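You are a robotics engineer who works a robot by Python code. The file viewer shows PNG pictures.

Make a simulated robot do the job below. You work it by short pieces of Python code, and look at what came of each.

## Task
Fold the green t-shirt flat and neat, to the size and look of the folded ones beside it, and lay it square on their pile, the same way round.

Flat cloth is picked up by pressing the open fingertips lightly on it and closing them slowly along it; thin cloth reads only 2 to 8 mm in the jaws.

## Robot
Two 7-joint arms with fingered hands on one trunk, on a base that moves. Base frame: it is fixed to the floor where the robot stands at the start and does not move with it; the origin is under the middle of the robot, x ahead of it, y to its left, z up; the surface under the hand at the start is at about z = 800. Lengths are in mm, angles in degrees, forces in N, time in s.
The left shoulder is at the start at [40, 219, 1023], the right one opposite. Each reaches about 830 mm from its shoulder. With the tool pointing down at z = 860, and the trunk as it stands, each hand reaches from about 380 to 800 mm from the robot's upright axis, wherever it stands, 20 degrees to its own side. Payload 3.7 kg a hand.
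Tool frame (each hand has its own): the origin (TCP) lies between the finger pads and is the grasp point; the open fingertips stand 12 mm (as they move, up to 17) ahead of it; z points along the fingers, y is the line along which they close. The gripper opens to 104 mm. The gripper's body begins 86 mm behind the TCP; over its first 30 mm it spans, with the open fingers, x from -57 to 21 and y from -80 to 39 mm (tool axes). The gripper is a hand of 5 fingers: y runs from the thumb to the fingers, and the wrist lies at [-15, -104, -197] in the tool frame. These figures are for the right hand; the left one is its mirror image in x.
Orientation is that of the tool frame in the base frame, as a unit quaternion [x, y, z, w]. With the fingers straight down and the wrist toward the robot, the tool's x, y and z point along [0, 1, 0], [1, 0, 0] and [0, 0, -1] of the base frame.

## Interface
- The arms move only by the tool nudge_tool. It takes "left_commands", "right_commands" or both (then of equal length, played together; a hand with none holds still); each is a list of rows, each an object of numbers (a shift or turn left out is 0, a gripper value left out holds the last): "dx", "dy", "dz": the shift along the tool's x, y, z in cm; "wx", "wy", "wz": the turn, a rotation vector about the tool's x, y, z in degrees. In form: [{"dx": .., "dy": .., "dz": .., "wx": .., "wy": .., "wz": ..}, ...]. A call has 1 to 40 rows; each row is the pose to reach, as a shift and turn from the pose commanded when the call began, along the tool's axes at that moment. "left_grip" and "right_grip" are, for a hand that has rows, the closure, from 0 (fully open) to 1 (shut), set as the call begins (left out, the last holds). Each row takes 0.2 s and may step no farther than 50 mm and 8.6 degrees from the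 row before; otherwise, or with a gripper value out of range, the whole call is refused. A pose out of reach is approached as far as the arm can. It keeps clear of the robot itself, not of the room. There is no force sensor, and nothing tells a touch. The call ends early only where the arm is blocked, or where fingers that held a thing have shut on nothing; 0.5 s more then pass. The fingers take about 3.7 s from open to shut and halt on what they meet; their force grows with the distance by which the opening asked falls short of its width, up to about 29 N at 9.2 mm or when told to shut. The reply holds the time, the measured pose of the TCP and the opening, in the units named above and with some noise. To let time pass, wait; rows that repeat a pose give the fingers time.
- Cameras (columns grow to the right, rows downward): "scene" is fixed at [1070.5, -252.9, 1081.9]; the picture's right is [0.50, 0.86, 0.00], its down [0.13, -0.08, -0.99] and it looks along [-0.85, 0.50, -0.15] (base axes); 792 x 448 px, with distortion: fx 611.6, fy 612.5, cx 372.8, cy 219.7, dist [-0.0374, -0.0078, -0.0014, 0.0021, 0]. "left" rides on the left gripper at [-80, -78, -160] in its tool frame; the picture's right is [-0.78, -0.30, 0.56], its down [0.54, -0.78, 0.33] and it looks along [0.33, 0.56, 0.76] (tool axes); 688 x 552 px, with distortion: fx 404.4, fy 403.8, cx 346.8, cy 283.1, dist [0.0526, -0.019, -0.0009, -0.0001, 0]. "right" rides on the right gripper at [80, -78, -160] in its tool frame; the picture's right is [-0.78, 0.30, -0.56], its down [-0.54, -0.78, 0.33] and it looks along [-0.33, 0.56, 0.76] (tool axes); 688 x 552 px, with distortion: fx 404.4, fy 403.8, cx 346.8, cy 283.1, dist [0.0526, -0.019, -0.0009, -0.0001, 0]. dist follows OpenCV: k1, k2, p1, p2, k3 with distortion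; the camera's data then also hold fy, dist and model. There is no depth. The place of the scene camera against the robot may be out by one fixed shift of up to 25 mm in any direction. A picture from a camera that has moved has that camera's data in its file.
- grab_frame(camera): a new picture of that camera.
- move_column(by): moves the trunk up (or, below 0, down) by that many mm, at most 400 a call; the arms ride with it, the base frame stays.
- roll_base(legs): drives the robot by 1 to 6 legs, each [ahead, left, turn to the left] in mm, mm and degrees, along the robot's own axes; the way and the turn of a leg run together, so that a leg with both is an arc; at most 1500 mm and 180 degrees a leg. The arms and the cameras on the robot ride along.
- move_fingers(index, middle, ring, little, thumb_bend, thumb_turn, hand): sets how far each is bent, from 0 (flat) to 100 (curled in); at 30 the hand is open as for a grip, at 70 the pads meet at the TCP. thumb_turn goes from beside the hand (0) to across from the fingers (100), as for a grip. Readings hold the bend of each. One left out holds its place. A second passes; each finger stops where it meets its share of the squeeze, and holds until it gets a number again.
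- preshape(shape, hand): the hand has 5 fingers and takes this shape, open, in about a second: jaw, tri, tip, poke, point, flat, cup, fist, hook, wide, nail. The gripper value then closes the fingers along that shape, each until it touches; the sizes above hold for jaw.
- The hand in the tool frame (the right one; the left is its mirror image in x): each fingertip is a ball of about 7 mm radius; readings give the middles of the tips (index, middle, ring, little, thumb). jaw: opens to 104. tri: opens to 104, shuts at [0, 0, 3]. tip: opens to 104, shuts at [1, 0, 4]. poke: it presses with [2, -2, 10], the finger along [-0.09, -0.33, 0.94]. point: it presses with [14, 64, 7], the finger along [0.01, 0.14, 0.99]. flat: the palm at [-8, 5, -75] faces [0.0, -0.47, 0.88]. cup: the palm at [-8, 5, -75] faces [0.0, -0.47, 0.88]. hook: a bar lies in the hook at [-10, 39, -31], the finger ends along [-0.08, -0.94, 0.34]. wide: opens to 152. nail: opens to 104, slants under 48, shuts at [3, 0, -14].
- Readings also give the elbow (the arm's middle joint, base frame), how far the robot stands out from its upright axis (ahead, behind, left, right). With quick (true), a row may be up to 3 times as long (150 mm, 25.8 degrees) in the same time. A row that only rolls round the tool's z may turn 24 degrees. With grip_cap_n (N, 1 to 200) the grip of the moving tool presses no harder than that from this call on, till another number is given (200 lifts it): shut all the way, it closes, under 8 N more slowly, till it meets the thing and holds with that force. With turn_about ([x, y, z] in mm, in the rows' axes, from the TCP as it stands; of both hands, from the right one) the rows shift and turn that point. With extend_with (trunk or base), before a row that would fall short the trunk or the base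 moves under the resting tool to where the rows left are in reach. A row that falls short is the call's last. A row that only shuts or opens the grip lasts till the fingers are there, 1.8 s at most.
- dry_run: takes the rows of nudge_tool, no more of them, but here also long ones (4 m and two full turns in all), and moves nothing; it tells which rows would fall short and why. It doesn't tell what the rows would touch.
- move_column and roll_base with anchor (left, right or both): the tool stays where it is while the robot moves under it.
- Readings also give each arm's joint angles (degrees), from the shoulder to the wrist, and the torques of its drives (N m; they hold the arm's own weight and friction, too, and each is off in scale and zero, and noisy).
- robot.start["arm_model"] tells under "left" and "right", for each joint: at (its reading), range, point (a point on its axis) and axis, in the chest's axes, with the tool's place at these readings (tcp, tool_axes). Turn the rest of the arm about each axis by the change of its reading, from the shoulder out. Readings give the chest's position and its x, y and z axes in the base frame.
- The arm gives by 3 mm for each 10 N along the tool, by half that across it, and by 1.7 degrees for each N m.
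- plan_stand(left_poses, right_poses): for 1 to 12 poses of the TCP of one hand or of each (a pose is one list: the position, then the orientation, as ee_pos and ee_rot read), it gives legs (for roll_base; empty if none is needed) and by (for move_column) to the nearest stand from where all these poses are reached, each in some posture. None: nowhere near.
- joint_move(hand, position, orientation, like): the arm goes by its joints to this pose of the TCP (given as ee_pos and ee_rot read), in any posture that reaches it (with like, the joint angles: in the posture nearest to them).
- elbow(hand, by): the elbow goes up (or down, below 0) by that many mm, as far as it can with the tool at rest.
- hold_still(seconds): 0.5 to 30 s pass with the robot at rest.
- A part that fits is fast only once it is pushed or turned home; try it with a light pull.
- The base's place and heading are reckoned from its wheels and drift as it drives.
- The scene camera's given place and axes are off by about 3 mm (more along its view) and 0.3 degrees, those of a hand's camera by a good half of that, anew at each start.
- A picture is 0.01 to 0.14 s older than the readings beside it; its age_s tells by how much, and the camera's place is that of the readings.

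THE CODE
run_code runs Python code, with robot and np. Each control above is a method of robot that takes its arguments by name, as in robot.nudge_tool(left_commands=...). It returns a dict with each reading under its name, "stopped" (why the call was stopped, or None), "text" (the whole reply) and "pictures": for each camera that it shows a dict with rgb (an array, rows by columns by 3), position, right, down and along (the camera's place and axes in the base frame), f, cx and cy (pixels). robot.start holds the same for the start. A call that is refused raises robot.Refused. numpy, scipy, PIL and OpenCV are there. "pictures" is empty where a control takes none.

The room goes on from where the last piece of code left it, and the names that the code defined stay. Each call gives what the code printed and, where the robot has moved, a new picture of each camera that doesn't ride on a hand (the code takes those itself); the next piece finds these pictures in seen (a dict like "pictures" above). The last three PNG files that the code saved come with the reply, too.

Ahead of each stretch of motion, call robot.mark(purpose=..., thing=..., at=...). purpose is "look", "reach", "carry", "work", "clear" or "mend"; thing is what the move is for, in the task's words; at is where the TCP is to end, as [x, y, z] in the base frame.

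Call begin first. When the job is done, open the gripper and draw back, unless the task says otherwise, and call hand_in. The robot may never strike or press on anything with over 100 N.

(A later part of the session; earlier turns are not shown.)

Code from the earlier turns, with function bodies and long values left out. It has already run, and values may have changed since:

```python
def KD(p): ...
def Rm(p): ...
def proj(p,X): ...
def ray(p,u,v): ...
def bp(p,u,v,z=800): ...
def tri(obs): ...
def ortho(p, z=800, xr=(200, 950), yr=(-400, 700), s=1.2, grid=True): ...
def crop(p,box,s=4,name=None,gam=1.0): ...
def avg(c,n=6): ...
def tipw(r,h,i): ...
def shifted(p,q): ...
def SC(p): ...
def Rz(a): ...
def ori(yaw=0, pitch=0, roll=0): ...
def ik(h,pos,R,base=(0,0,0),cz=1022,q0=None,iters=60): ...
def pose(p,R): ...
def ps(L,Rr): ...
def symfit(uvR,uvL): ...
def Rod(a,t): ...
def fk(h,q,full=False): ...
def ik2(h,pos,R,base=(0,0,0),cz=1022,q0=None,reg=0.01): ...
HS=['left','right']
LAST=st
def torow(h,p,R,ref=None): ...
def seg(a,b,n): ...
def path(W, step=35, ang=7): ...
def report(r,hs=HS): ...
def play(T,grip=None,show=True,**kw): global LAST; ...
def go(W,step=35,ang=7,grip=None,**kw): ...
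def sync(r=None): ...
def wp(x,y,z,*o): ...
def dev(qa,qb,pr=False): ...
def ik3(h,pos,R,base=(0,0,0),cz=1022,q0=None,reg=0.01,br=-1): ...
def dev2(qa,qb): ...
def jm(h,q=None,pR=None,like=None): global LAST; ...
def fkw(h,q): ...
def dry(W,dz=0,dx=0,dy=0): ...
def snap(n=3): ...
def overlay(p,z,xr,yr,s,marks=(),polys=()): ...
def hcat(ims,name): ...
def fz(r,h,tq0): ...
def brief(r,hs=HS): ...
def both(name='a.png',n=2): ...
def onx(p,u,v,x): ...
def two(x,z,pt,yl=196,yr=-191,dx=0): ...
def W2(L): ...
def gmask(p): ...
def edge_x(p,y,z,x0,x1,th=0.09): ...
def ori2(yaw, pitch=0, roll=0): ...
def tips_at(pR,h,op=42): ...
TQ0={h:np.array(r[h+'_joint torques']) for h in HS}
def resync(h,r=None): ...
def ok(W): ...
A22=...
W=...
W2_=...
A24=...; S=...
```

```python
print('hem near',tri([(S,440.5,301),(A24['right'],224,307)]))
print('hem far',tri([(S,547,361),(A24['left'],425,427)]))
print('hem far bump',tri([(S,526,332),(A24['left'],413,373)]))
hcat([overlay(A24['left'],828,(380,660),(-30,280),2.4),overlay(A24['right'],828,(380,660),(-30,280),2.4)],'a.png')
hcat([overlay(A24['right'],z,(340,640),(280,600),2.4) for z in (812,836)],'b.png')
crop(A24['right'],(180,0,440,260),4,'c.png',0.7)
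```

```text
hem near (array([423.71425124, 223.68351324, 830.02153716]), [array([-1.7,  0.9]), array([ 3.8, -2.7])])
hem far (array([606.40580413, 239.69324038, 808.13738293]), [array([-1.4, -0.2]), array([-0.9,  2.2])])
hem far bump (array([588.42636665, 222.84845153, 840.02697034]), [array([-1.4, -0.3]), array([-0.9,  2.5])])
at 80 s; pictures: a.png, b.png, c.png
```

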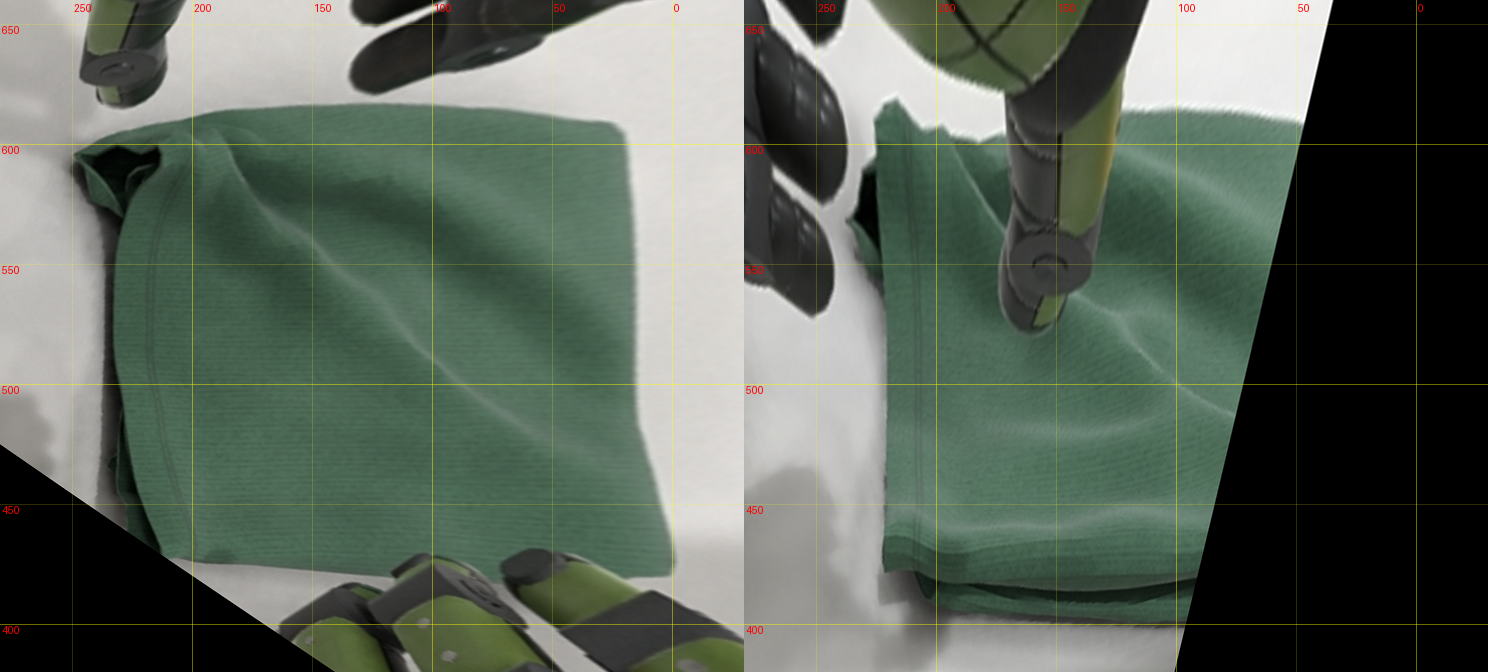

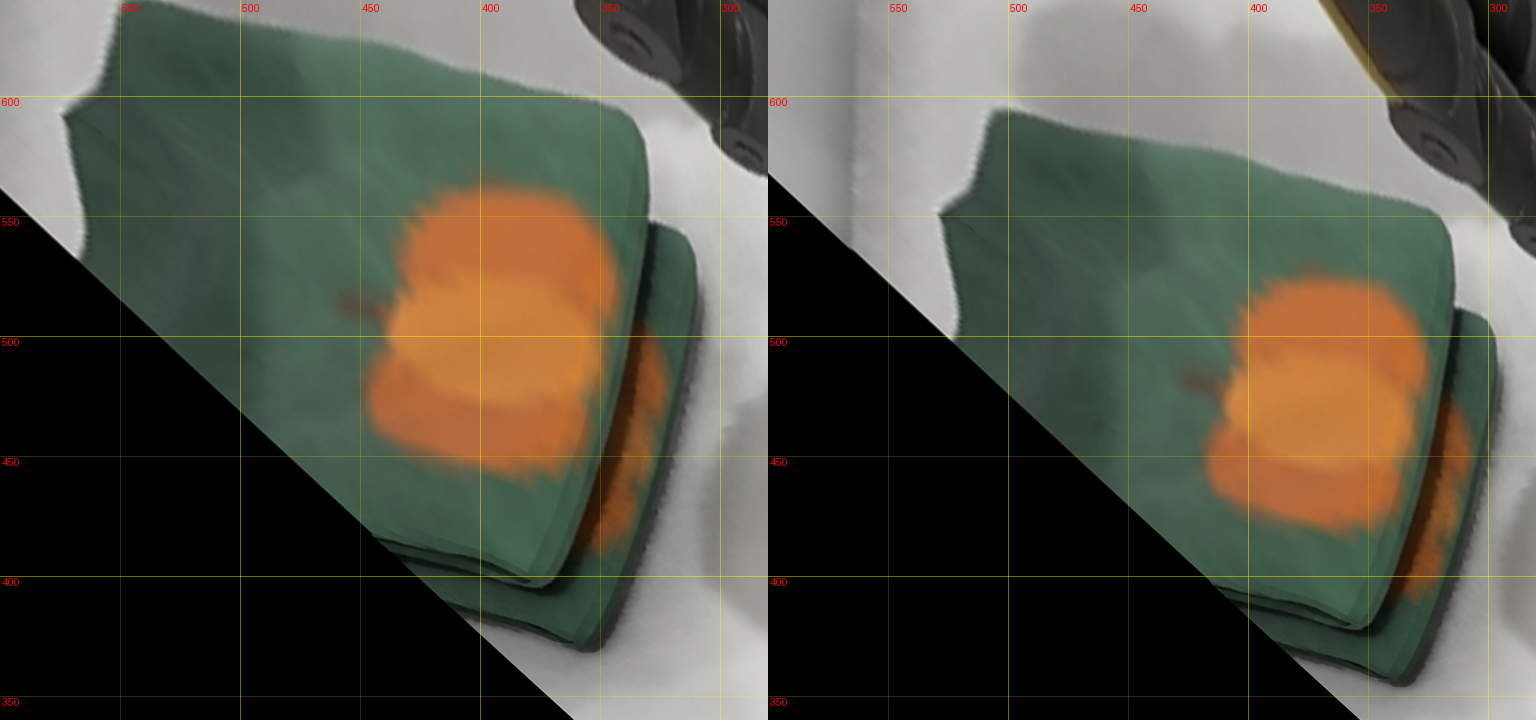

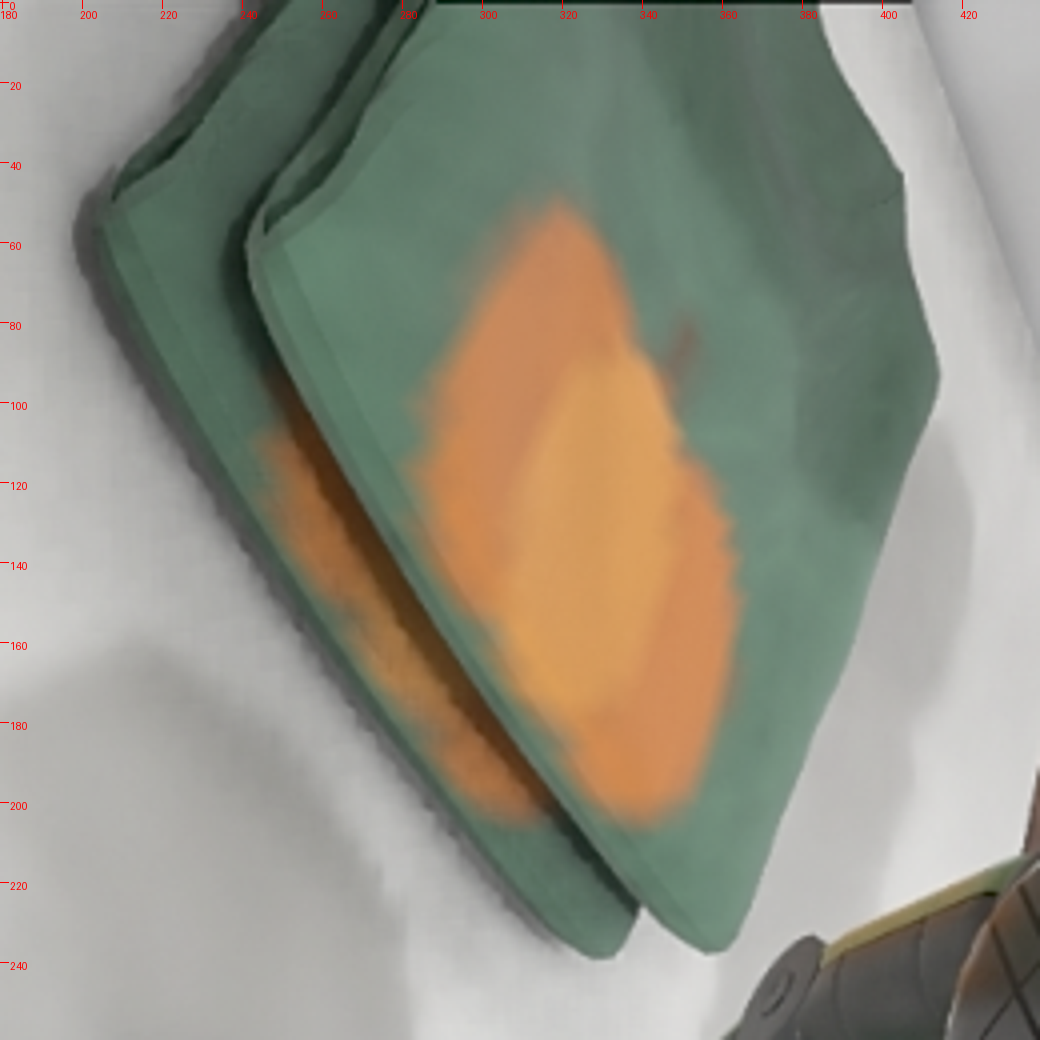

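```python
W={'left':[wp(575,200,925,-90,10,2),wp(530,60,915,-90,0,0),wp(513,14,872,-90,-5,0)],
   'right':[wp(405,90,945,62,-2,-30),wp(410,-130,960,45,0,-24),wp(420,-230,960,35,0,-20)]}
carry=[wp(513,14,815,-90,-5),wp(513,60,900,-90,0),wp(513,150,1000,-90,10),wp(513,200,1075,-80,15),wp(510,280,1085,-30,25),wp(515,400,1085,25,28),wp(520,565,1085,77,28),wp(520,565,1030,77,28),wp(495,450,950,77,35),wp(471,350,865,77,45),wp(460,300,900,77,40)]
print(ok(W),ok({'left':W['left']+carry,'right':W['right']+[W['right'][-1]]*len(carry)}))
q=np.array(LAST['left_joint angles'])
for p,R in carry:
    q,e,pts=ik3('left',p,R,q0=q); print(p,round(e),q.round(),pts[3].round(),pts[5].round())
```

```text
True True
[513.  14. 815.] 0 [ 87.  23. -85.  77. 106. -67. -39.] [ 340.  326. 1007.] [ 528.  101. 1021.]
[513.  60. 900.] 0 [ 92.  31. -79.  79. 114. -74. -42.] [ 323.  365. 1035.] [ 528.  164. 1097.]
[ 513.  150. 1000.] 0 [ 96.  41. -69.  73. 125. -86. -51.] [ 292.  412. 1055.] [ 528.  287. 1176.]
[ 513.  200. 1075.] 0 [102.  46. -67.  69. 127. -88. -44.] [ 268.  434. 1080.] [ 501.  352. 1239.]
[ 510.  280. 1085.] 0 [101.  71. -65. 103.  96. -62.   7.] [ 159.  513. 1055.] [ 363.  382. 1220.]
[ 515.  400. 1085.] 0 [104.  70. -68. 113.  49. -89.  57.] [ 161.  511. 1060.] [ 341.  335. 1210.]
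[ 520.  565. 1085.] 0 [ 107.   58.  -80.   80.   24. -110.   70.] [ 216.  478. 1080.] [ 464.  388. 1210.]
[ 520.  565. 1030.] 0 [ 101.   62.  -81.   86.   25. -109.   77.] [ 206.  489. 1058.] [ 464.  388. 1155.]
[495. 450. 950.] 0 [ 128.   47. -136.  106.   51. -111.  122.] [ 228.  442. 1151.] [ 436.  260. 1052.]
[471. 350. 865.] 27 [ 119.   25. -143.  109.   67. -111.  150.] [ 304.  342. 1153.] [415. 155. 956.]
[460. 300. 900.] 5 [ 126.   15. -143.  111.   81. -111.  154.] [ 300.  289. 1194.] [398. 103. 989.]
at 80 s; pictures: scene
```

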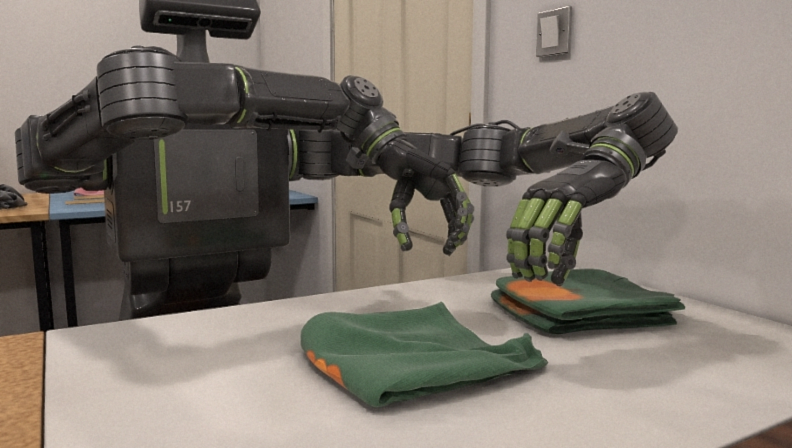

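```python
robot.mark(purpose='reach',thing='folded green t-shirt, middle of the fold edge',at=[513,14,815])
r=go(W,step=[36,38,24],ang=6,grip={'left':0.47,'right':0.6})
A25=both(n=3); S=SC(avg('scene',5))
hcat([overlay(A25['left'],z,(380,660),(-70,180),2.6,[tipw(LAST,'left',i) for i in [0,1,2,4]]) for z in (812,828)],'b.png')
crop(S,(240,230,600,448),4,'c.png',0.65)
```

```text
t 84.9 stopped None chest [1.8, -1.1, 1023.3] out [580.0, 420.0, 390.0, 570.0]
left [512.2, 13.7, 872.8] err [-0.8 -0.3  0.8] [ 0.  -0.1  0.2] open 54.1 elbow [338.9, 326.0, 1043.9]
   q [93.6, 23.2, -85.2, 77.2, 110.7, -70.7, -37.7] tq [19.63, 0.67, 10.97, -0.39, 0.21, 0.46, -0.04]
   tips [[-6.6, 33.8, 4.1], [10.9, 35.5, 3.4], [26.5, 34.8, 0.4], [42.6, 37.6, -11.6], [0.4, -35.0, 2.1]]
right [419.1, -229.8, 960.9] err [-0.9  0.2  0.9] [-0.1  0.  -0.1] open 40.9 elbow [180.1, -499.9, 1074.9]
   q [108.8, 65.6, -81.4, 130.5, -101.5, 80.9, -155.0] tq [10.14, -1.92, 5.94, -2.16, -0.69, -0.55, 0.1]
   tips [[6.0, 27.9, 3.8], [-10.2, 28.2, 4.4], [-28.2, 28.0, 0.1], [-43.0, 29.7, -11.7], [0.6, -29.1, 2.5]]
at 85 s; pictures: scene, a.png, b.png, c.png
```

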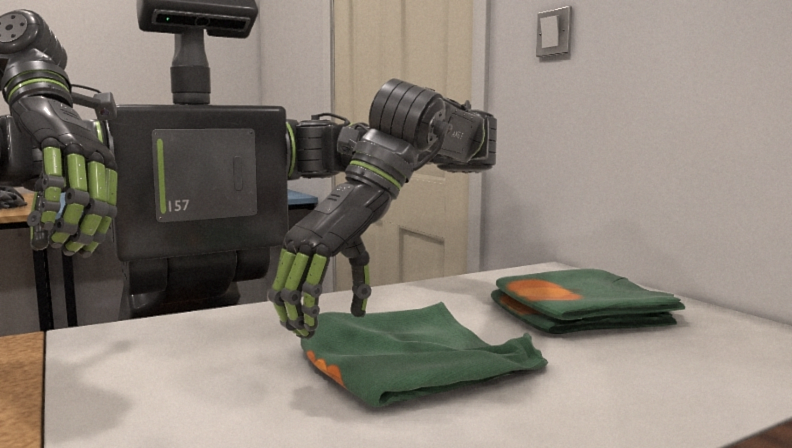

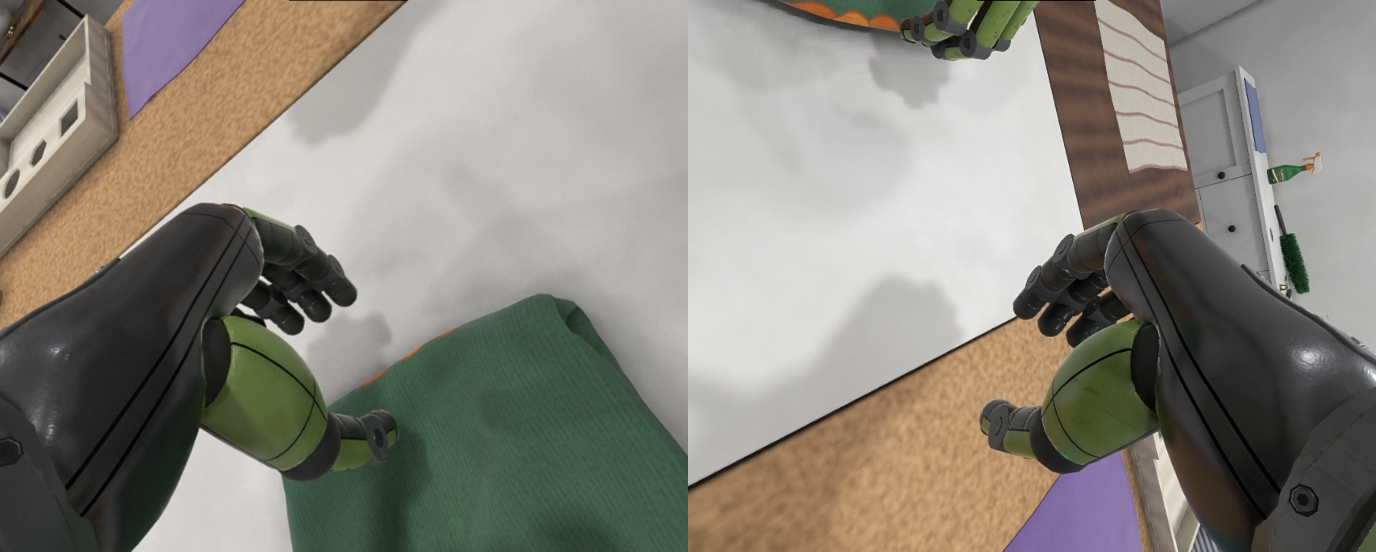

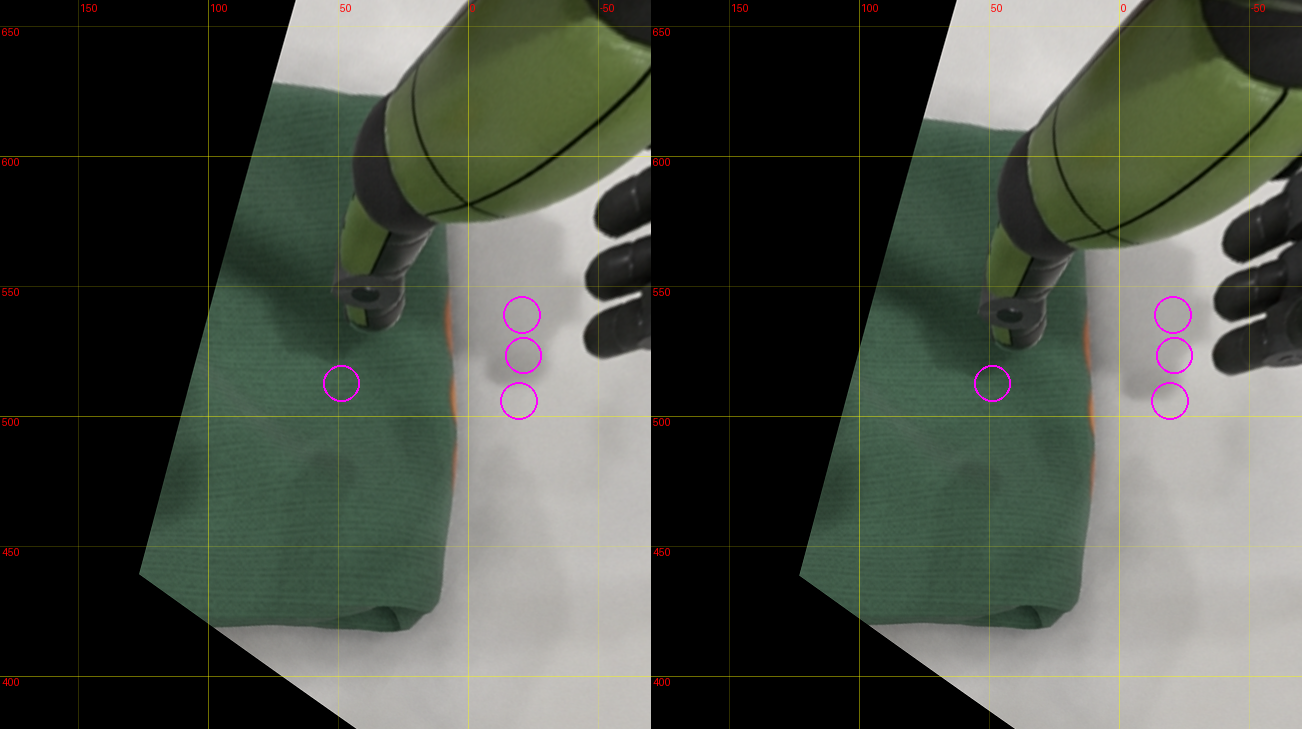

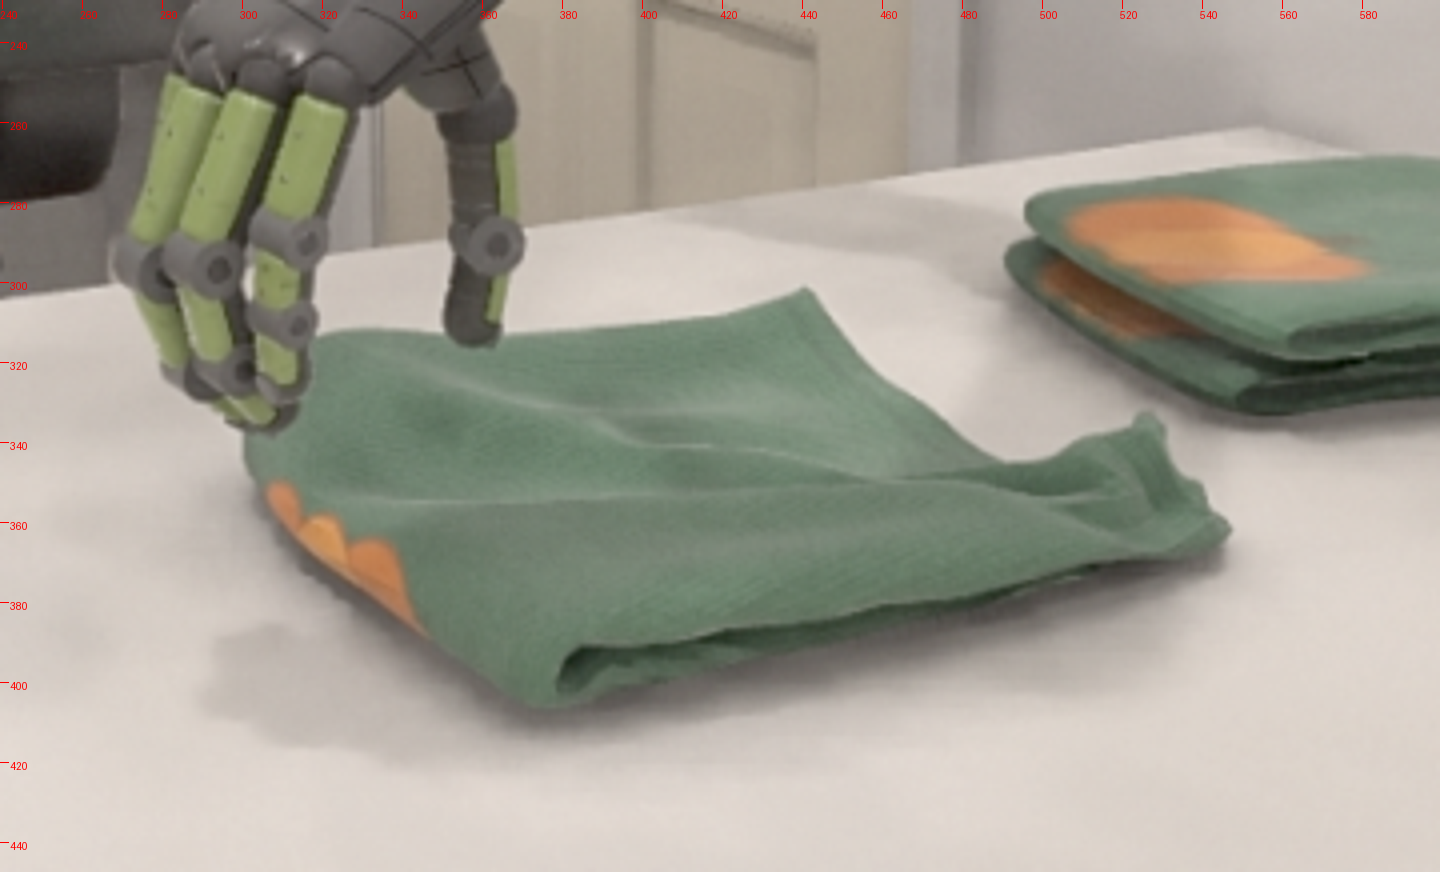

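```python
r=go({'left':[wp(513,7,828,-90,-4,0)]},step=14,show=False)
TQ0['left']=np.array(r['left_joint torques']); brief(r,['left'])
r=go({'left':[wp(513,7,813,-90,-4,0)]},step=5,show=False); brief(r,['left'])
print([tipw(r,'left',i).round(1) for i in (0,1,4)])
A26=both(n=2); S=SC(avg('scene',3)); crop(S,(240,230,600,448),4,'c.png',0.65)
```

```text
left cmd z 828.0 pos [511.4, 6.6, 828.7] open 54.1 tq [19.73, 1.18, 11.0, 0.05, 0.2, 0.54, -0.07] F [0. 0. 0.] tipz [4.1, 3.4, 0.4, -11.6, 2.1]
left cmd z 813.0 pos [512.3, 5.8, 815.9] open 54.4 tq [18.43, 0.66, 8.14, -0.33, -0.06, 0.32, -0.05] F [ 0.8 -0.5 -5. ] tipz [4.1, 3.4, 0.4, -11.6, 3.3]
[array([505.9, -27.7, 809.5]), array([523.4, -29.3, 810.2]), array([511.8,  41.7, 815. ])]
at 87 s; pictures: scene, a.png, c.png
```

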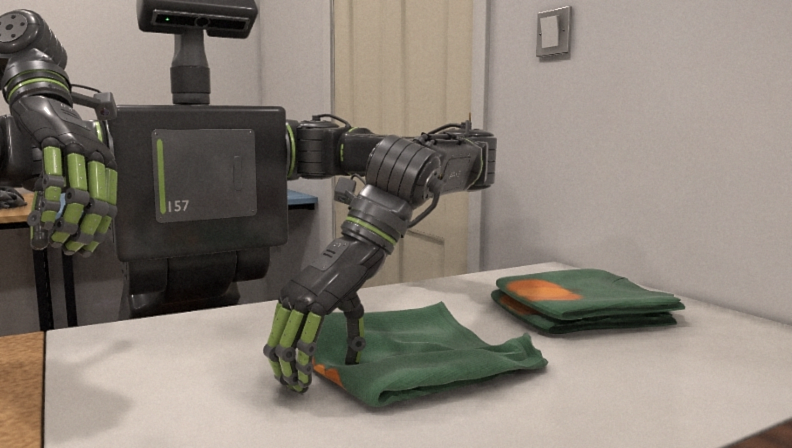

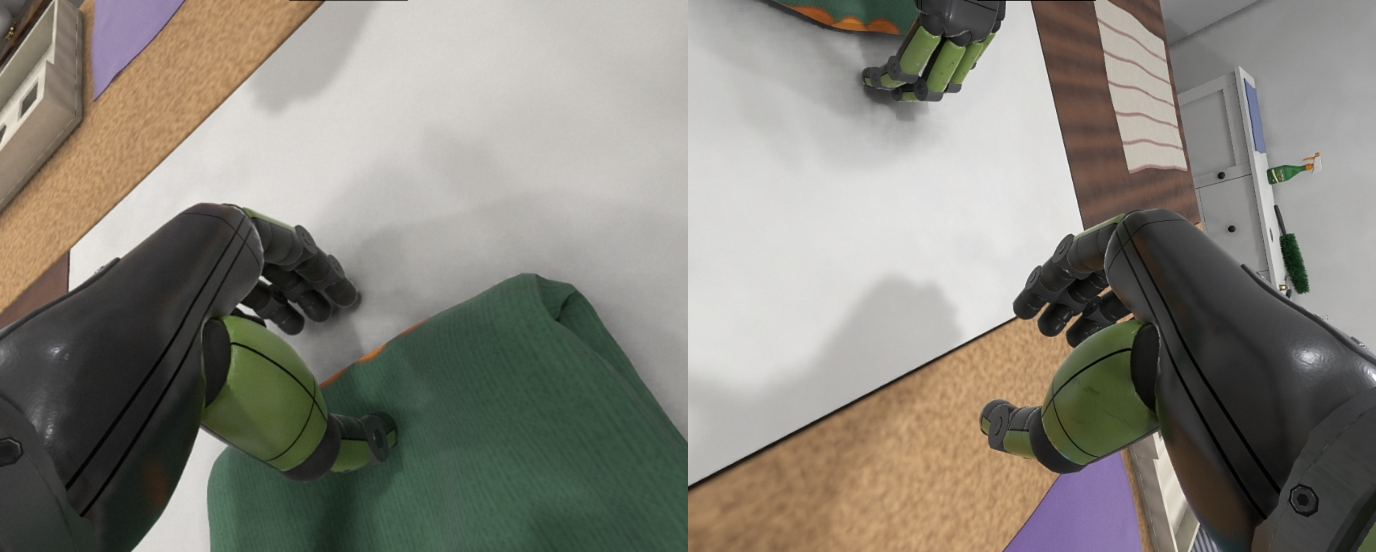

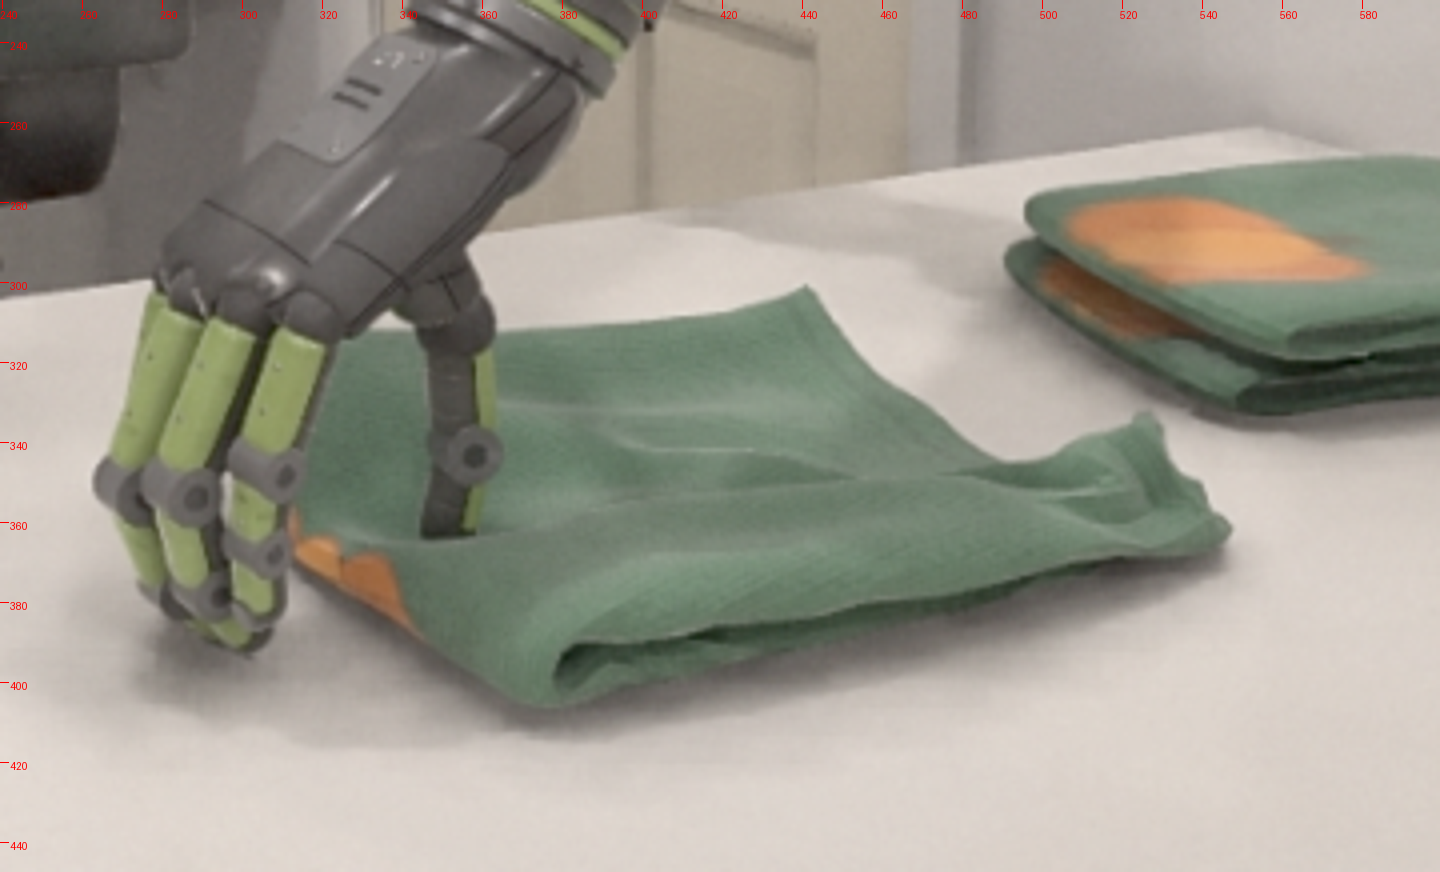

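```python
T={'left':[wp(513,7+min(2.8*(i+1),25),813.5+0.15*i,-90,-4+0.2*i,0) for i in range(12)]}
r=play(T,grip=1.0); brief(r,['left'])
A27=both(n=2); S=SC(avg('scene',3)); crop(S,(240,230,600,448),4,'c.png',0.65)
crop(A27['left'],(220,250,520,500),3.5,'b.png',0.7)
```

```text
t 89.8 stopped None chest [1.2, -1.0, 1022.5] out [580.0, 420.0, 420.0, 570.0]
left [512.2, 30.5, 818.7] err [-0.8 -1.5  3.6] [-0.1 -0.5  0.2] open 0.0 elbow [329.8, 350.1, 1011.0]
   q [87.4, 27.9, -86.5, 80.4, 110.0, -64.1, -42.6] tq [16.26, 1.58, 7.77, 0.39, -0.13, 0.13, -0.03]
   tips [[-6.6, 2.7, 4.1], [6.1, 3.6, 5.0], [27.8, 0.2, 0.2], [43.4, 2.2, -12.8], [-0.6, -10.5, 4.5]]
left cmd z 815.2 pos [512.2, 30.5, 818.7] open 0.0 tq [16.26, 1.58, 7.77, 0.39, -0.13, 0.13, -0.03] F [-1.2  0.9 -7.1] tipz [4.1, 5.0, 0.2, -12.8, 4.5]
at 91 s; pictures: scene, a.png, c.png, b.png
```

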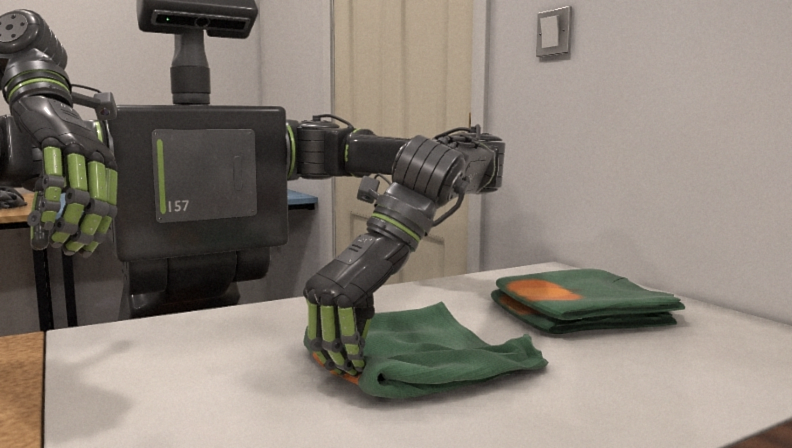

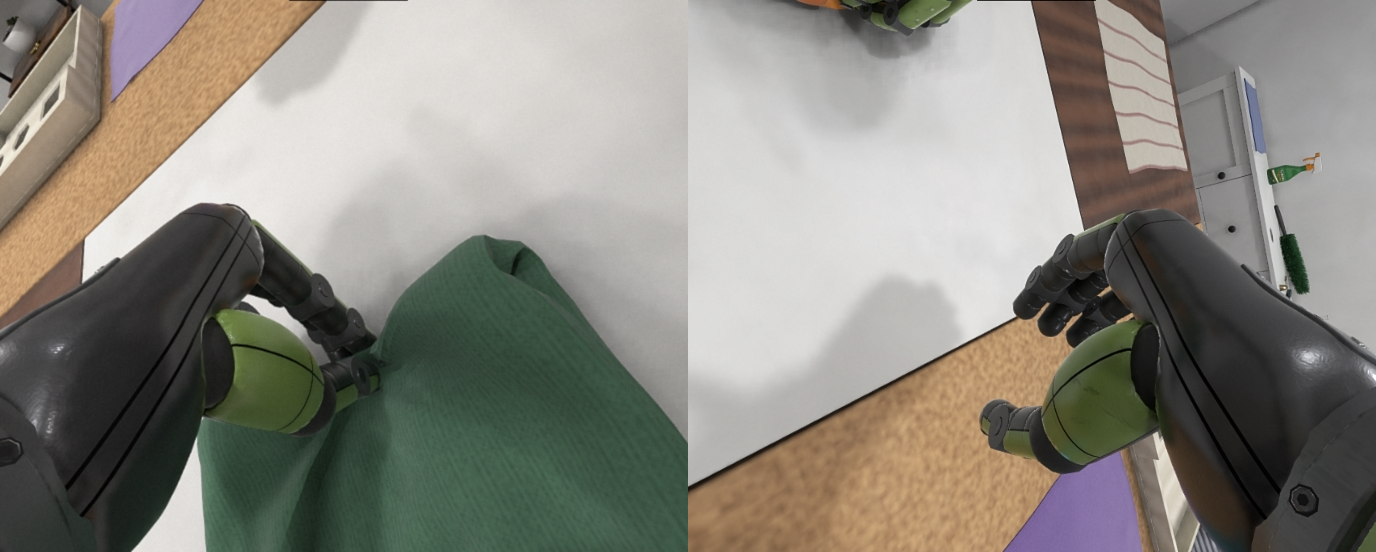

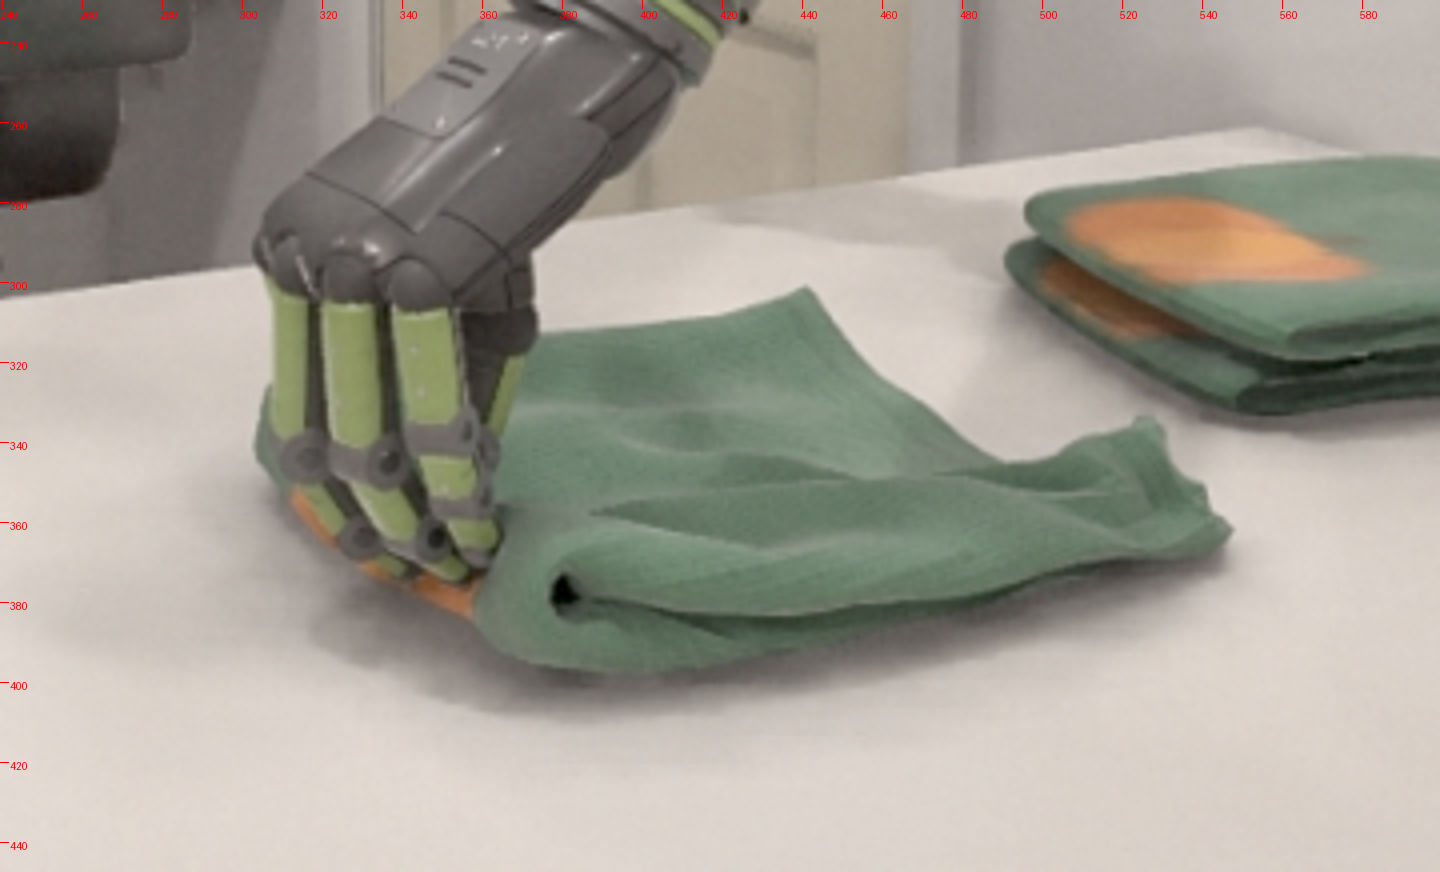

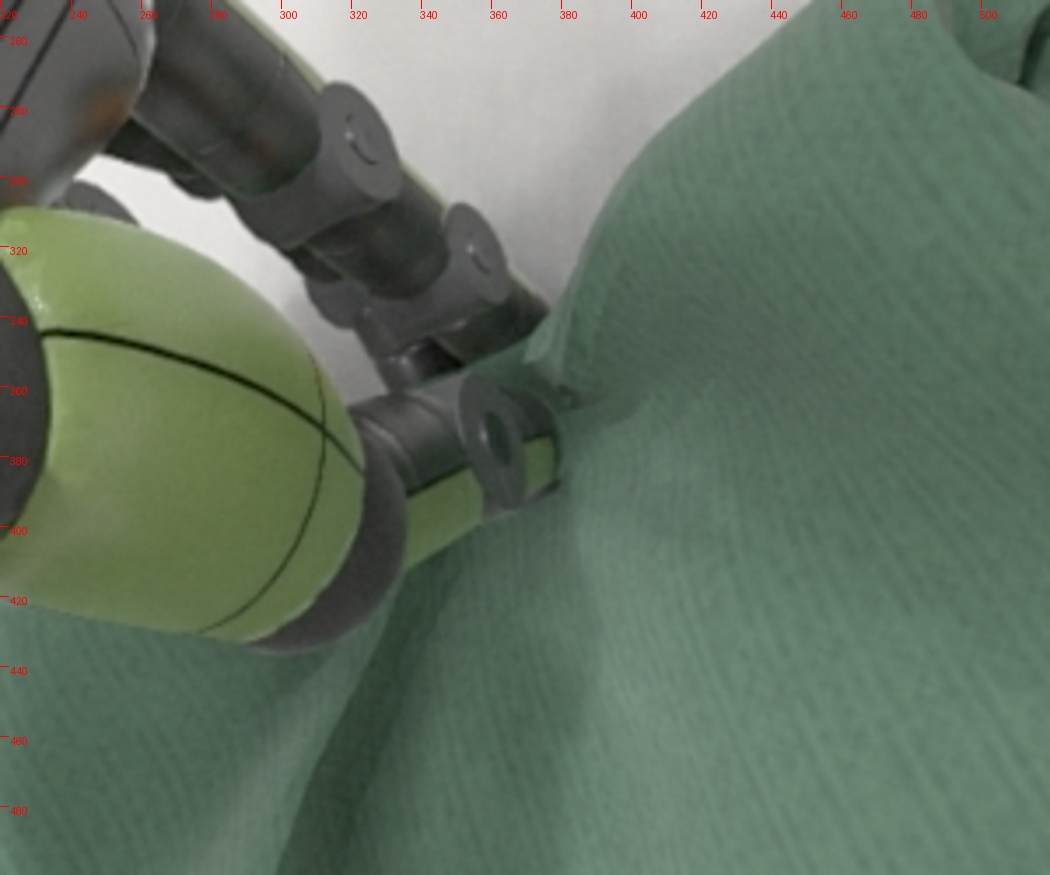

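```python
robot.mark(purpose='carry',thing='folded green t-shirt, onto the pile',at=[471,350,865])
r=go({'left':[wp(513,33,835,-90,0),wp(513,55,890,-90,3),wp(513,85,935,-90,7)]},step=[9,16,18])
A28=both(n=2); S=SC(avg('scene',3)); crop(S,(240,180,600,448),3.6,'c.png',0.65)
```

```text
t 94.7 stopped None chest [1.6, -0.6, 1025.3] out [580.0, 410.0, 460.0, 560.0]
left [511.3, 84.3, 934.7] err [-1.7 -0.7 -0.3] [0.  0.  0.1] open 0.0 elbow [306.1, 393.1, 1041.9]
   q [92.3, 36.6, -76.0, 80.1, 120.5, -74.2, -46.4] tq [18.78, 0.58, 10.71, 0.06, 0.33, 0.6, 0.0]
   tips [[-6.8, 2.3, 4.0], [6.1, 3.6, 5.0], [27.8, 0.2, 0.2], [43.4, 2.2, -12.8], [-1.2, -11.5, 2.9]]
at 95 s; pictures: scene, a.png, c.png
```

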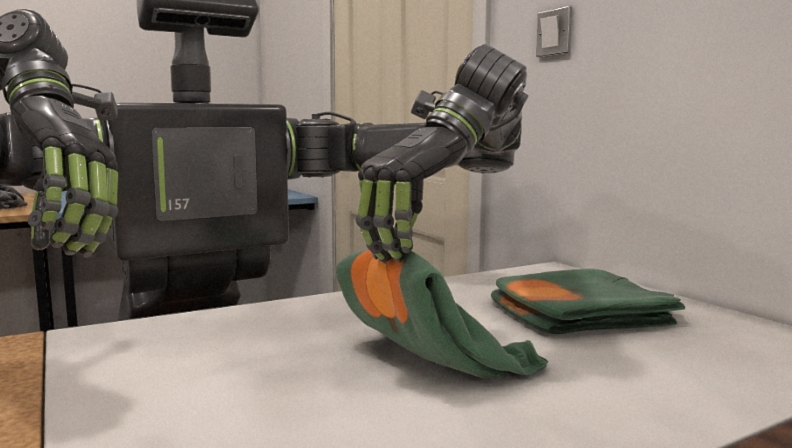

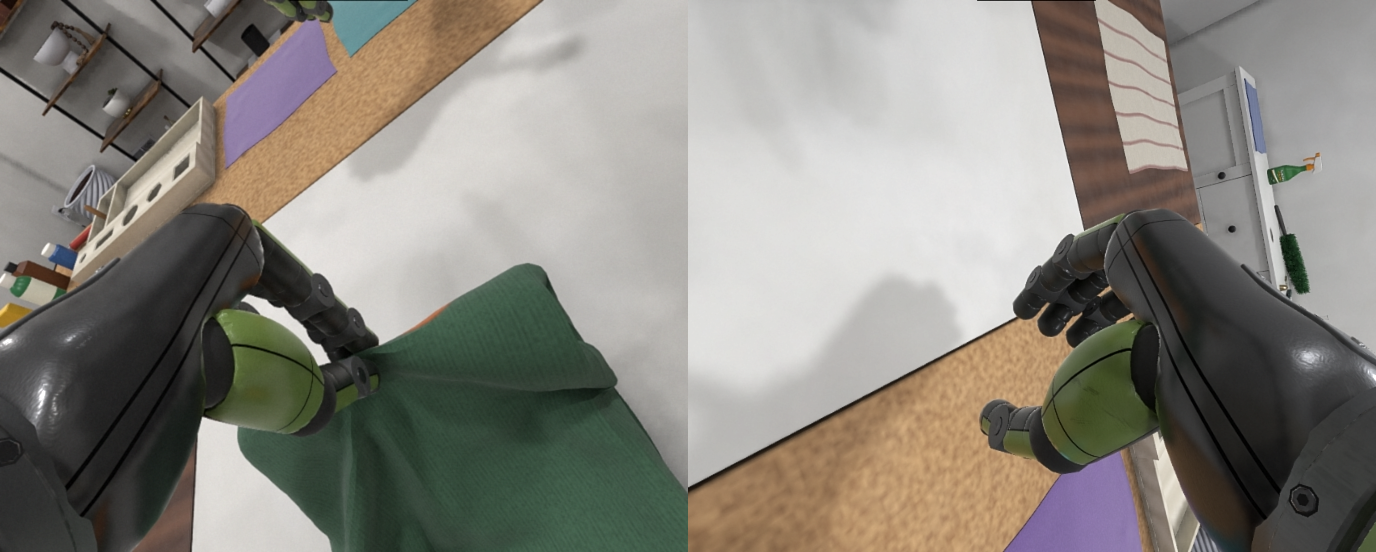

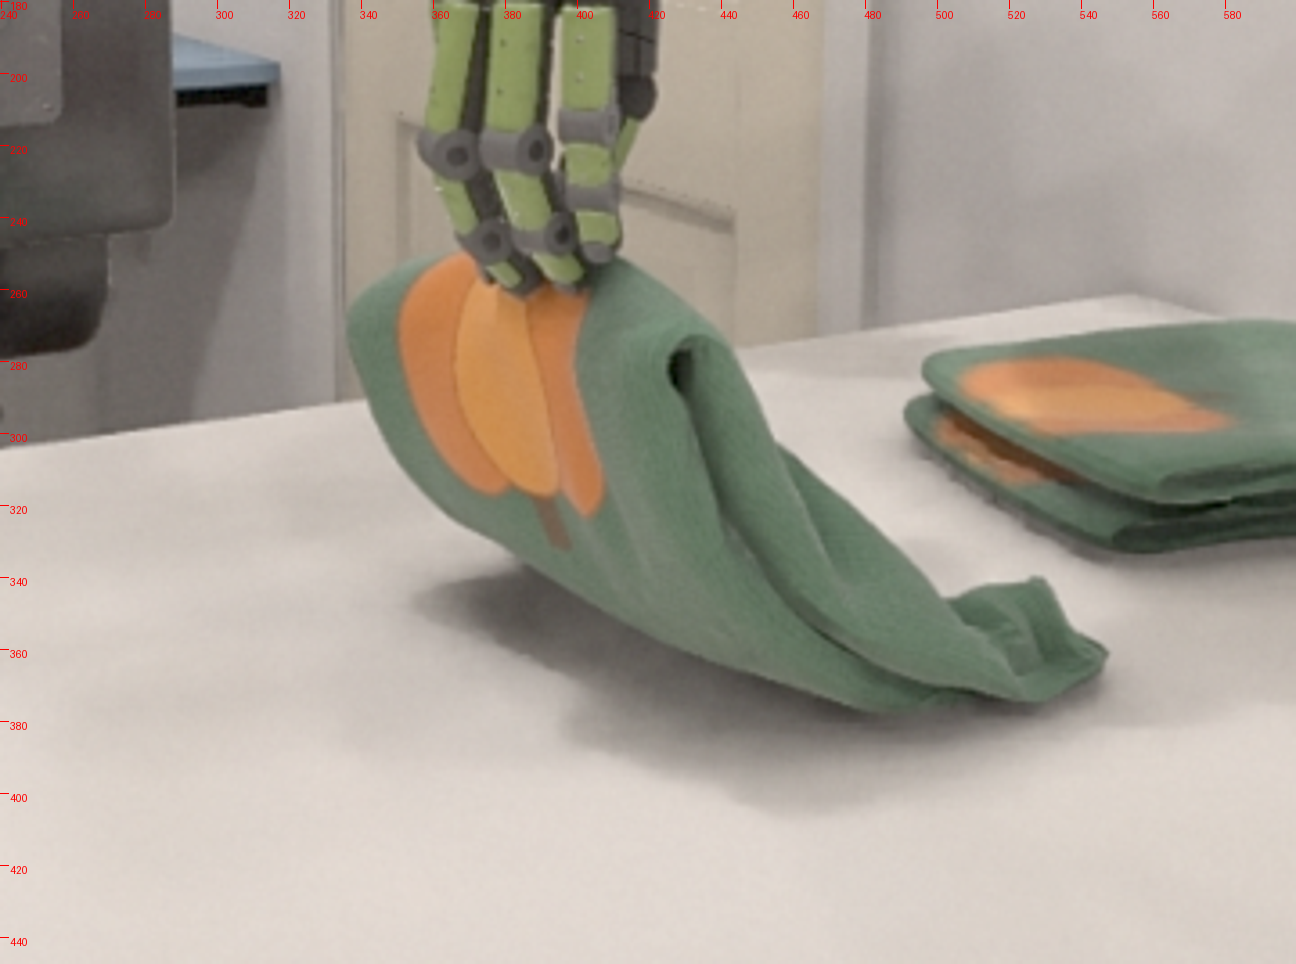

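```python
W={'left':[wp(513,130,990,-90,9),wp(513,175,1035,-88,11),wp(513,205,1075,-78,13),wp(512,240,1085,-50,17),wp(511,280,1088,-25,21)]}
rest=[wp(513,340,1088,0,24),wp(516,410,1088,28,26),wp(519,490,1088,55,27),wp(521,560,1085,77,28)]
if ok({'left':W['left']+rest}):
    r=go(W,step=[20,18,16,20,20],ang=5.5)
    A29=both(n=1); S=SC(avg('scene',2)); crop(S,(340,80,700,400),3,'c.png',0.65)
```

```text
t 100.6 stopped None chest [1.0, 0.2, 1022.3] out [550.0, 420.0, 580.0, 560.0]
left [508.3, 279.2, 1087.7] err [-2.7 -0.8 -0.3] [-0.2 -0.4 -0.1] open 0.0 elbow [158.9, 509.1, 1078.0]
   q [112.7, 69.3, -76.6, 103.3, 93.8, -64.2, 14.1] tq [12.0, -2.2, 10.05, -1.18, -0.39, 0.92, 0.01]
   tips [[-6.8, 2.3, 4.0], [6.1, 3.6, 5.0], [27.8, 0.2, 0.2], [43.4, 2.2, -12.8], [-1.2, -11.5, 2.9]]
at 102 s; pictures: scene, a.png, c.png
```

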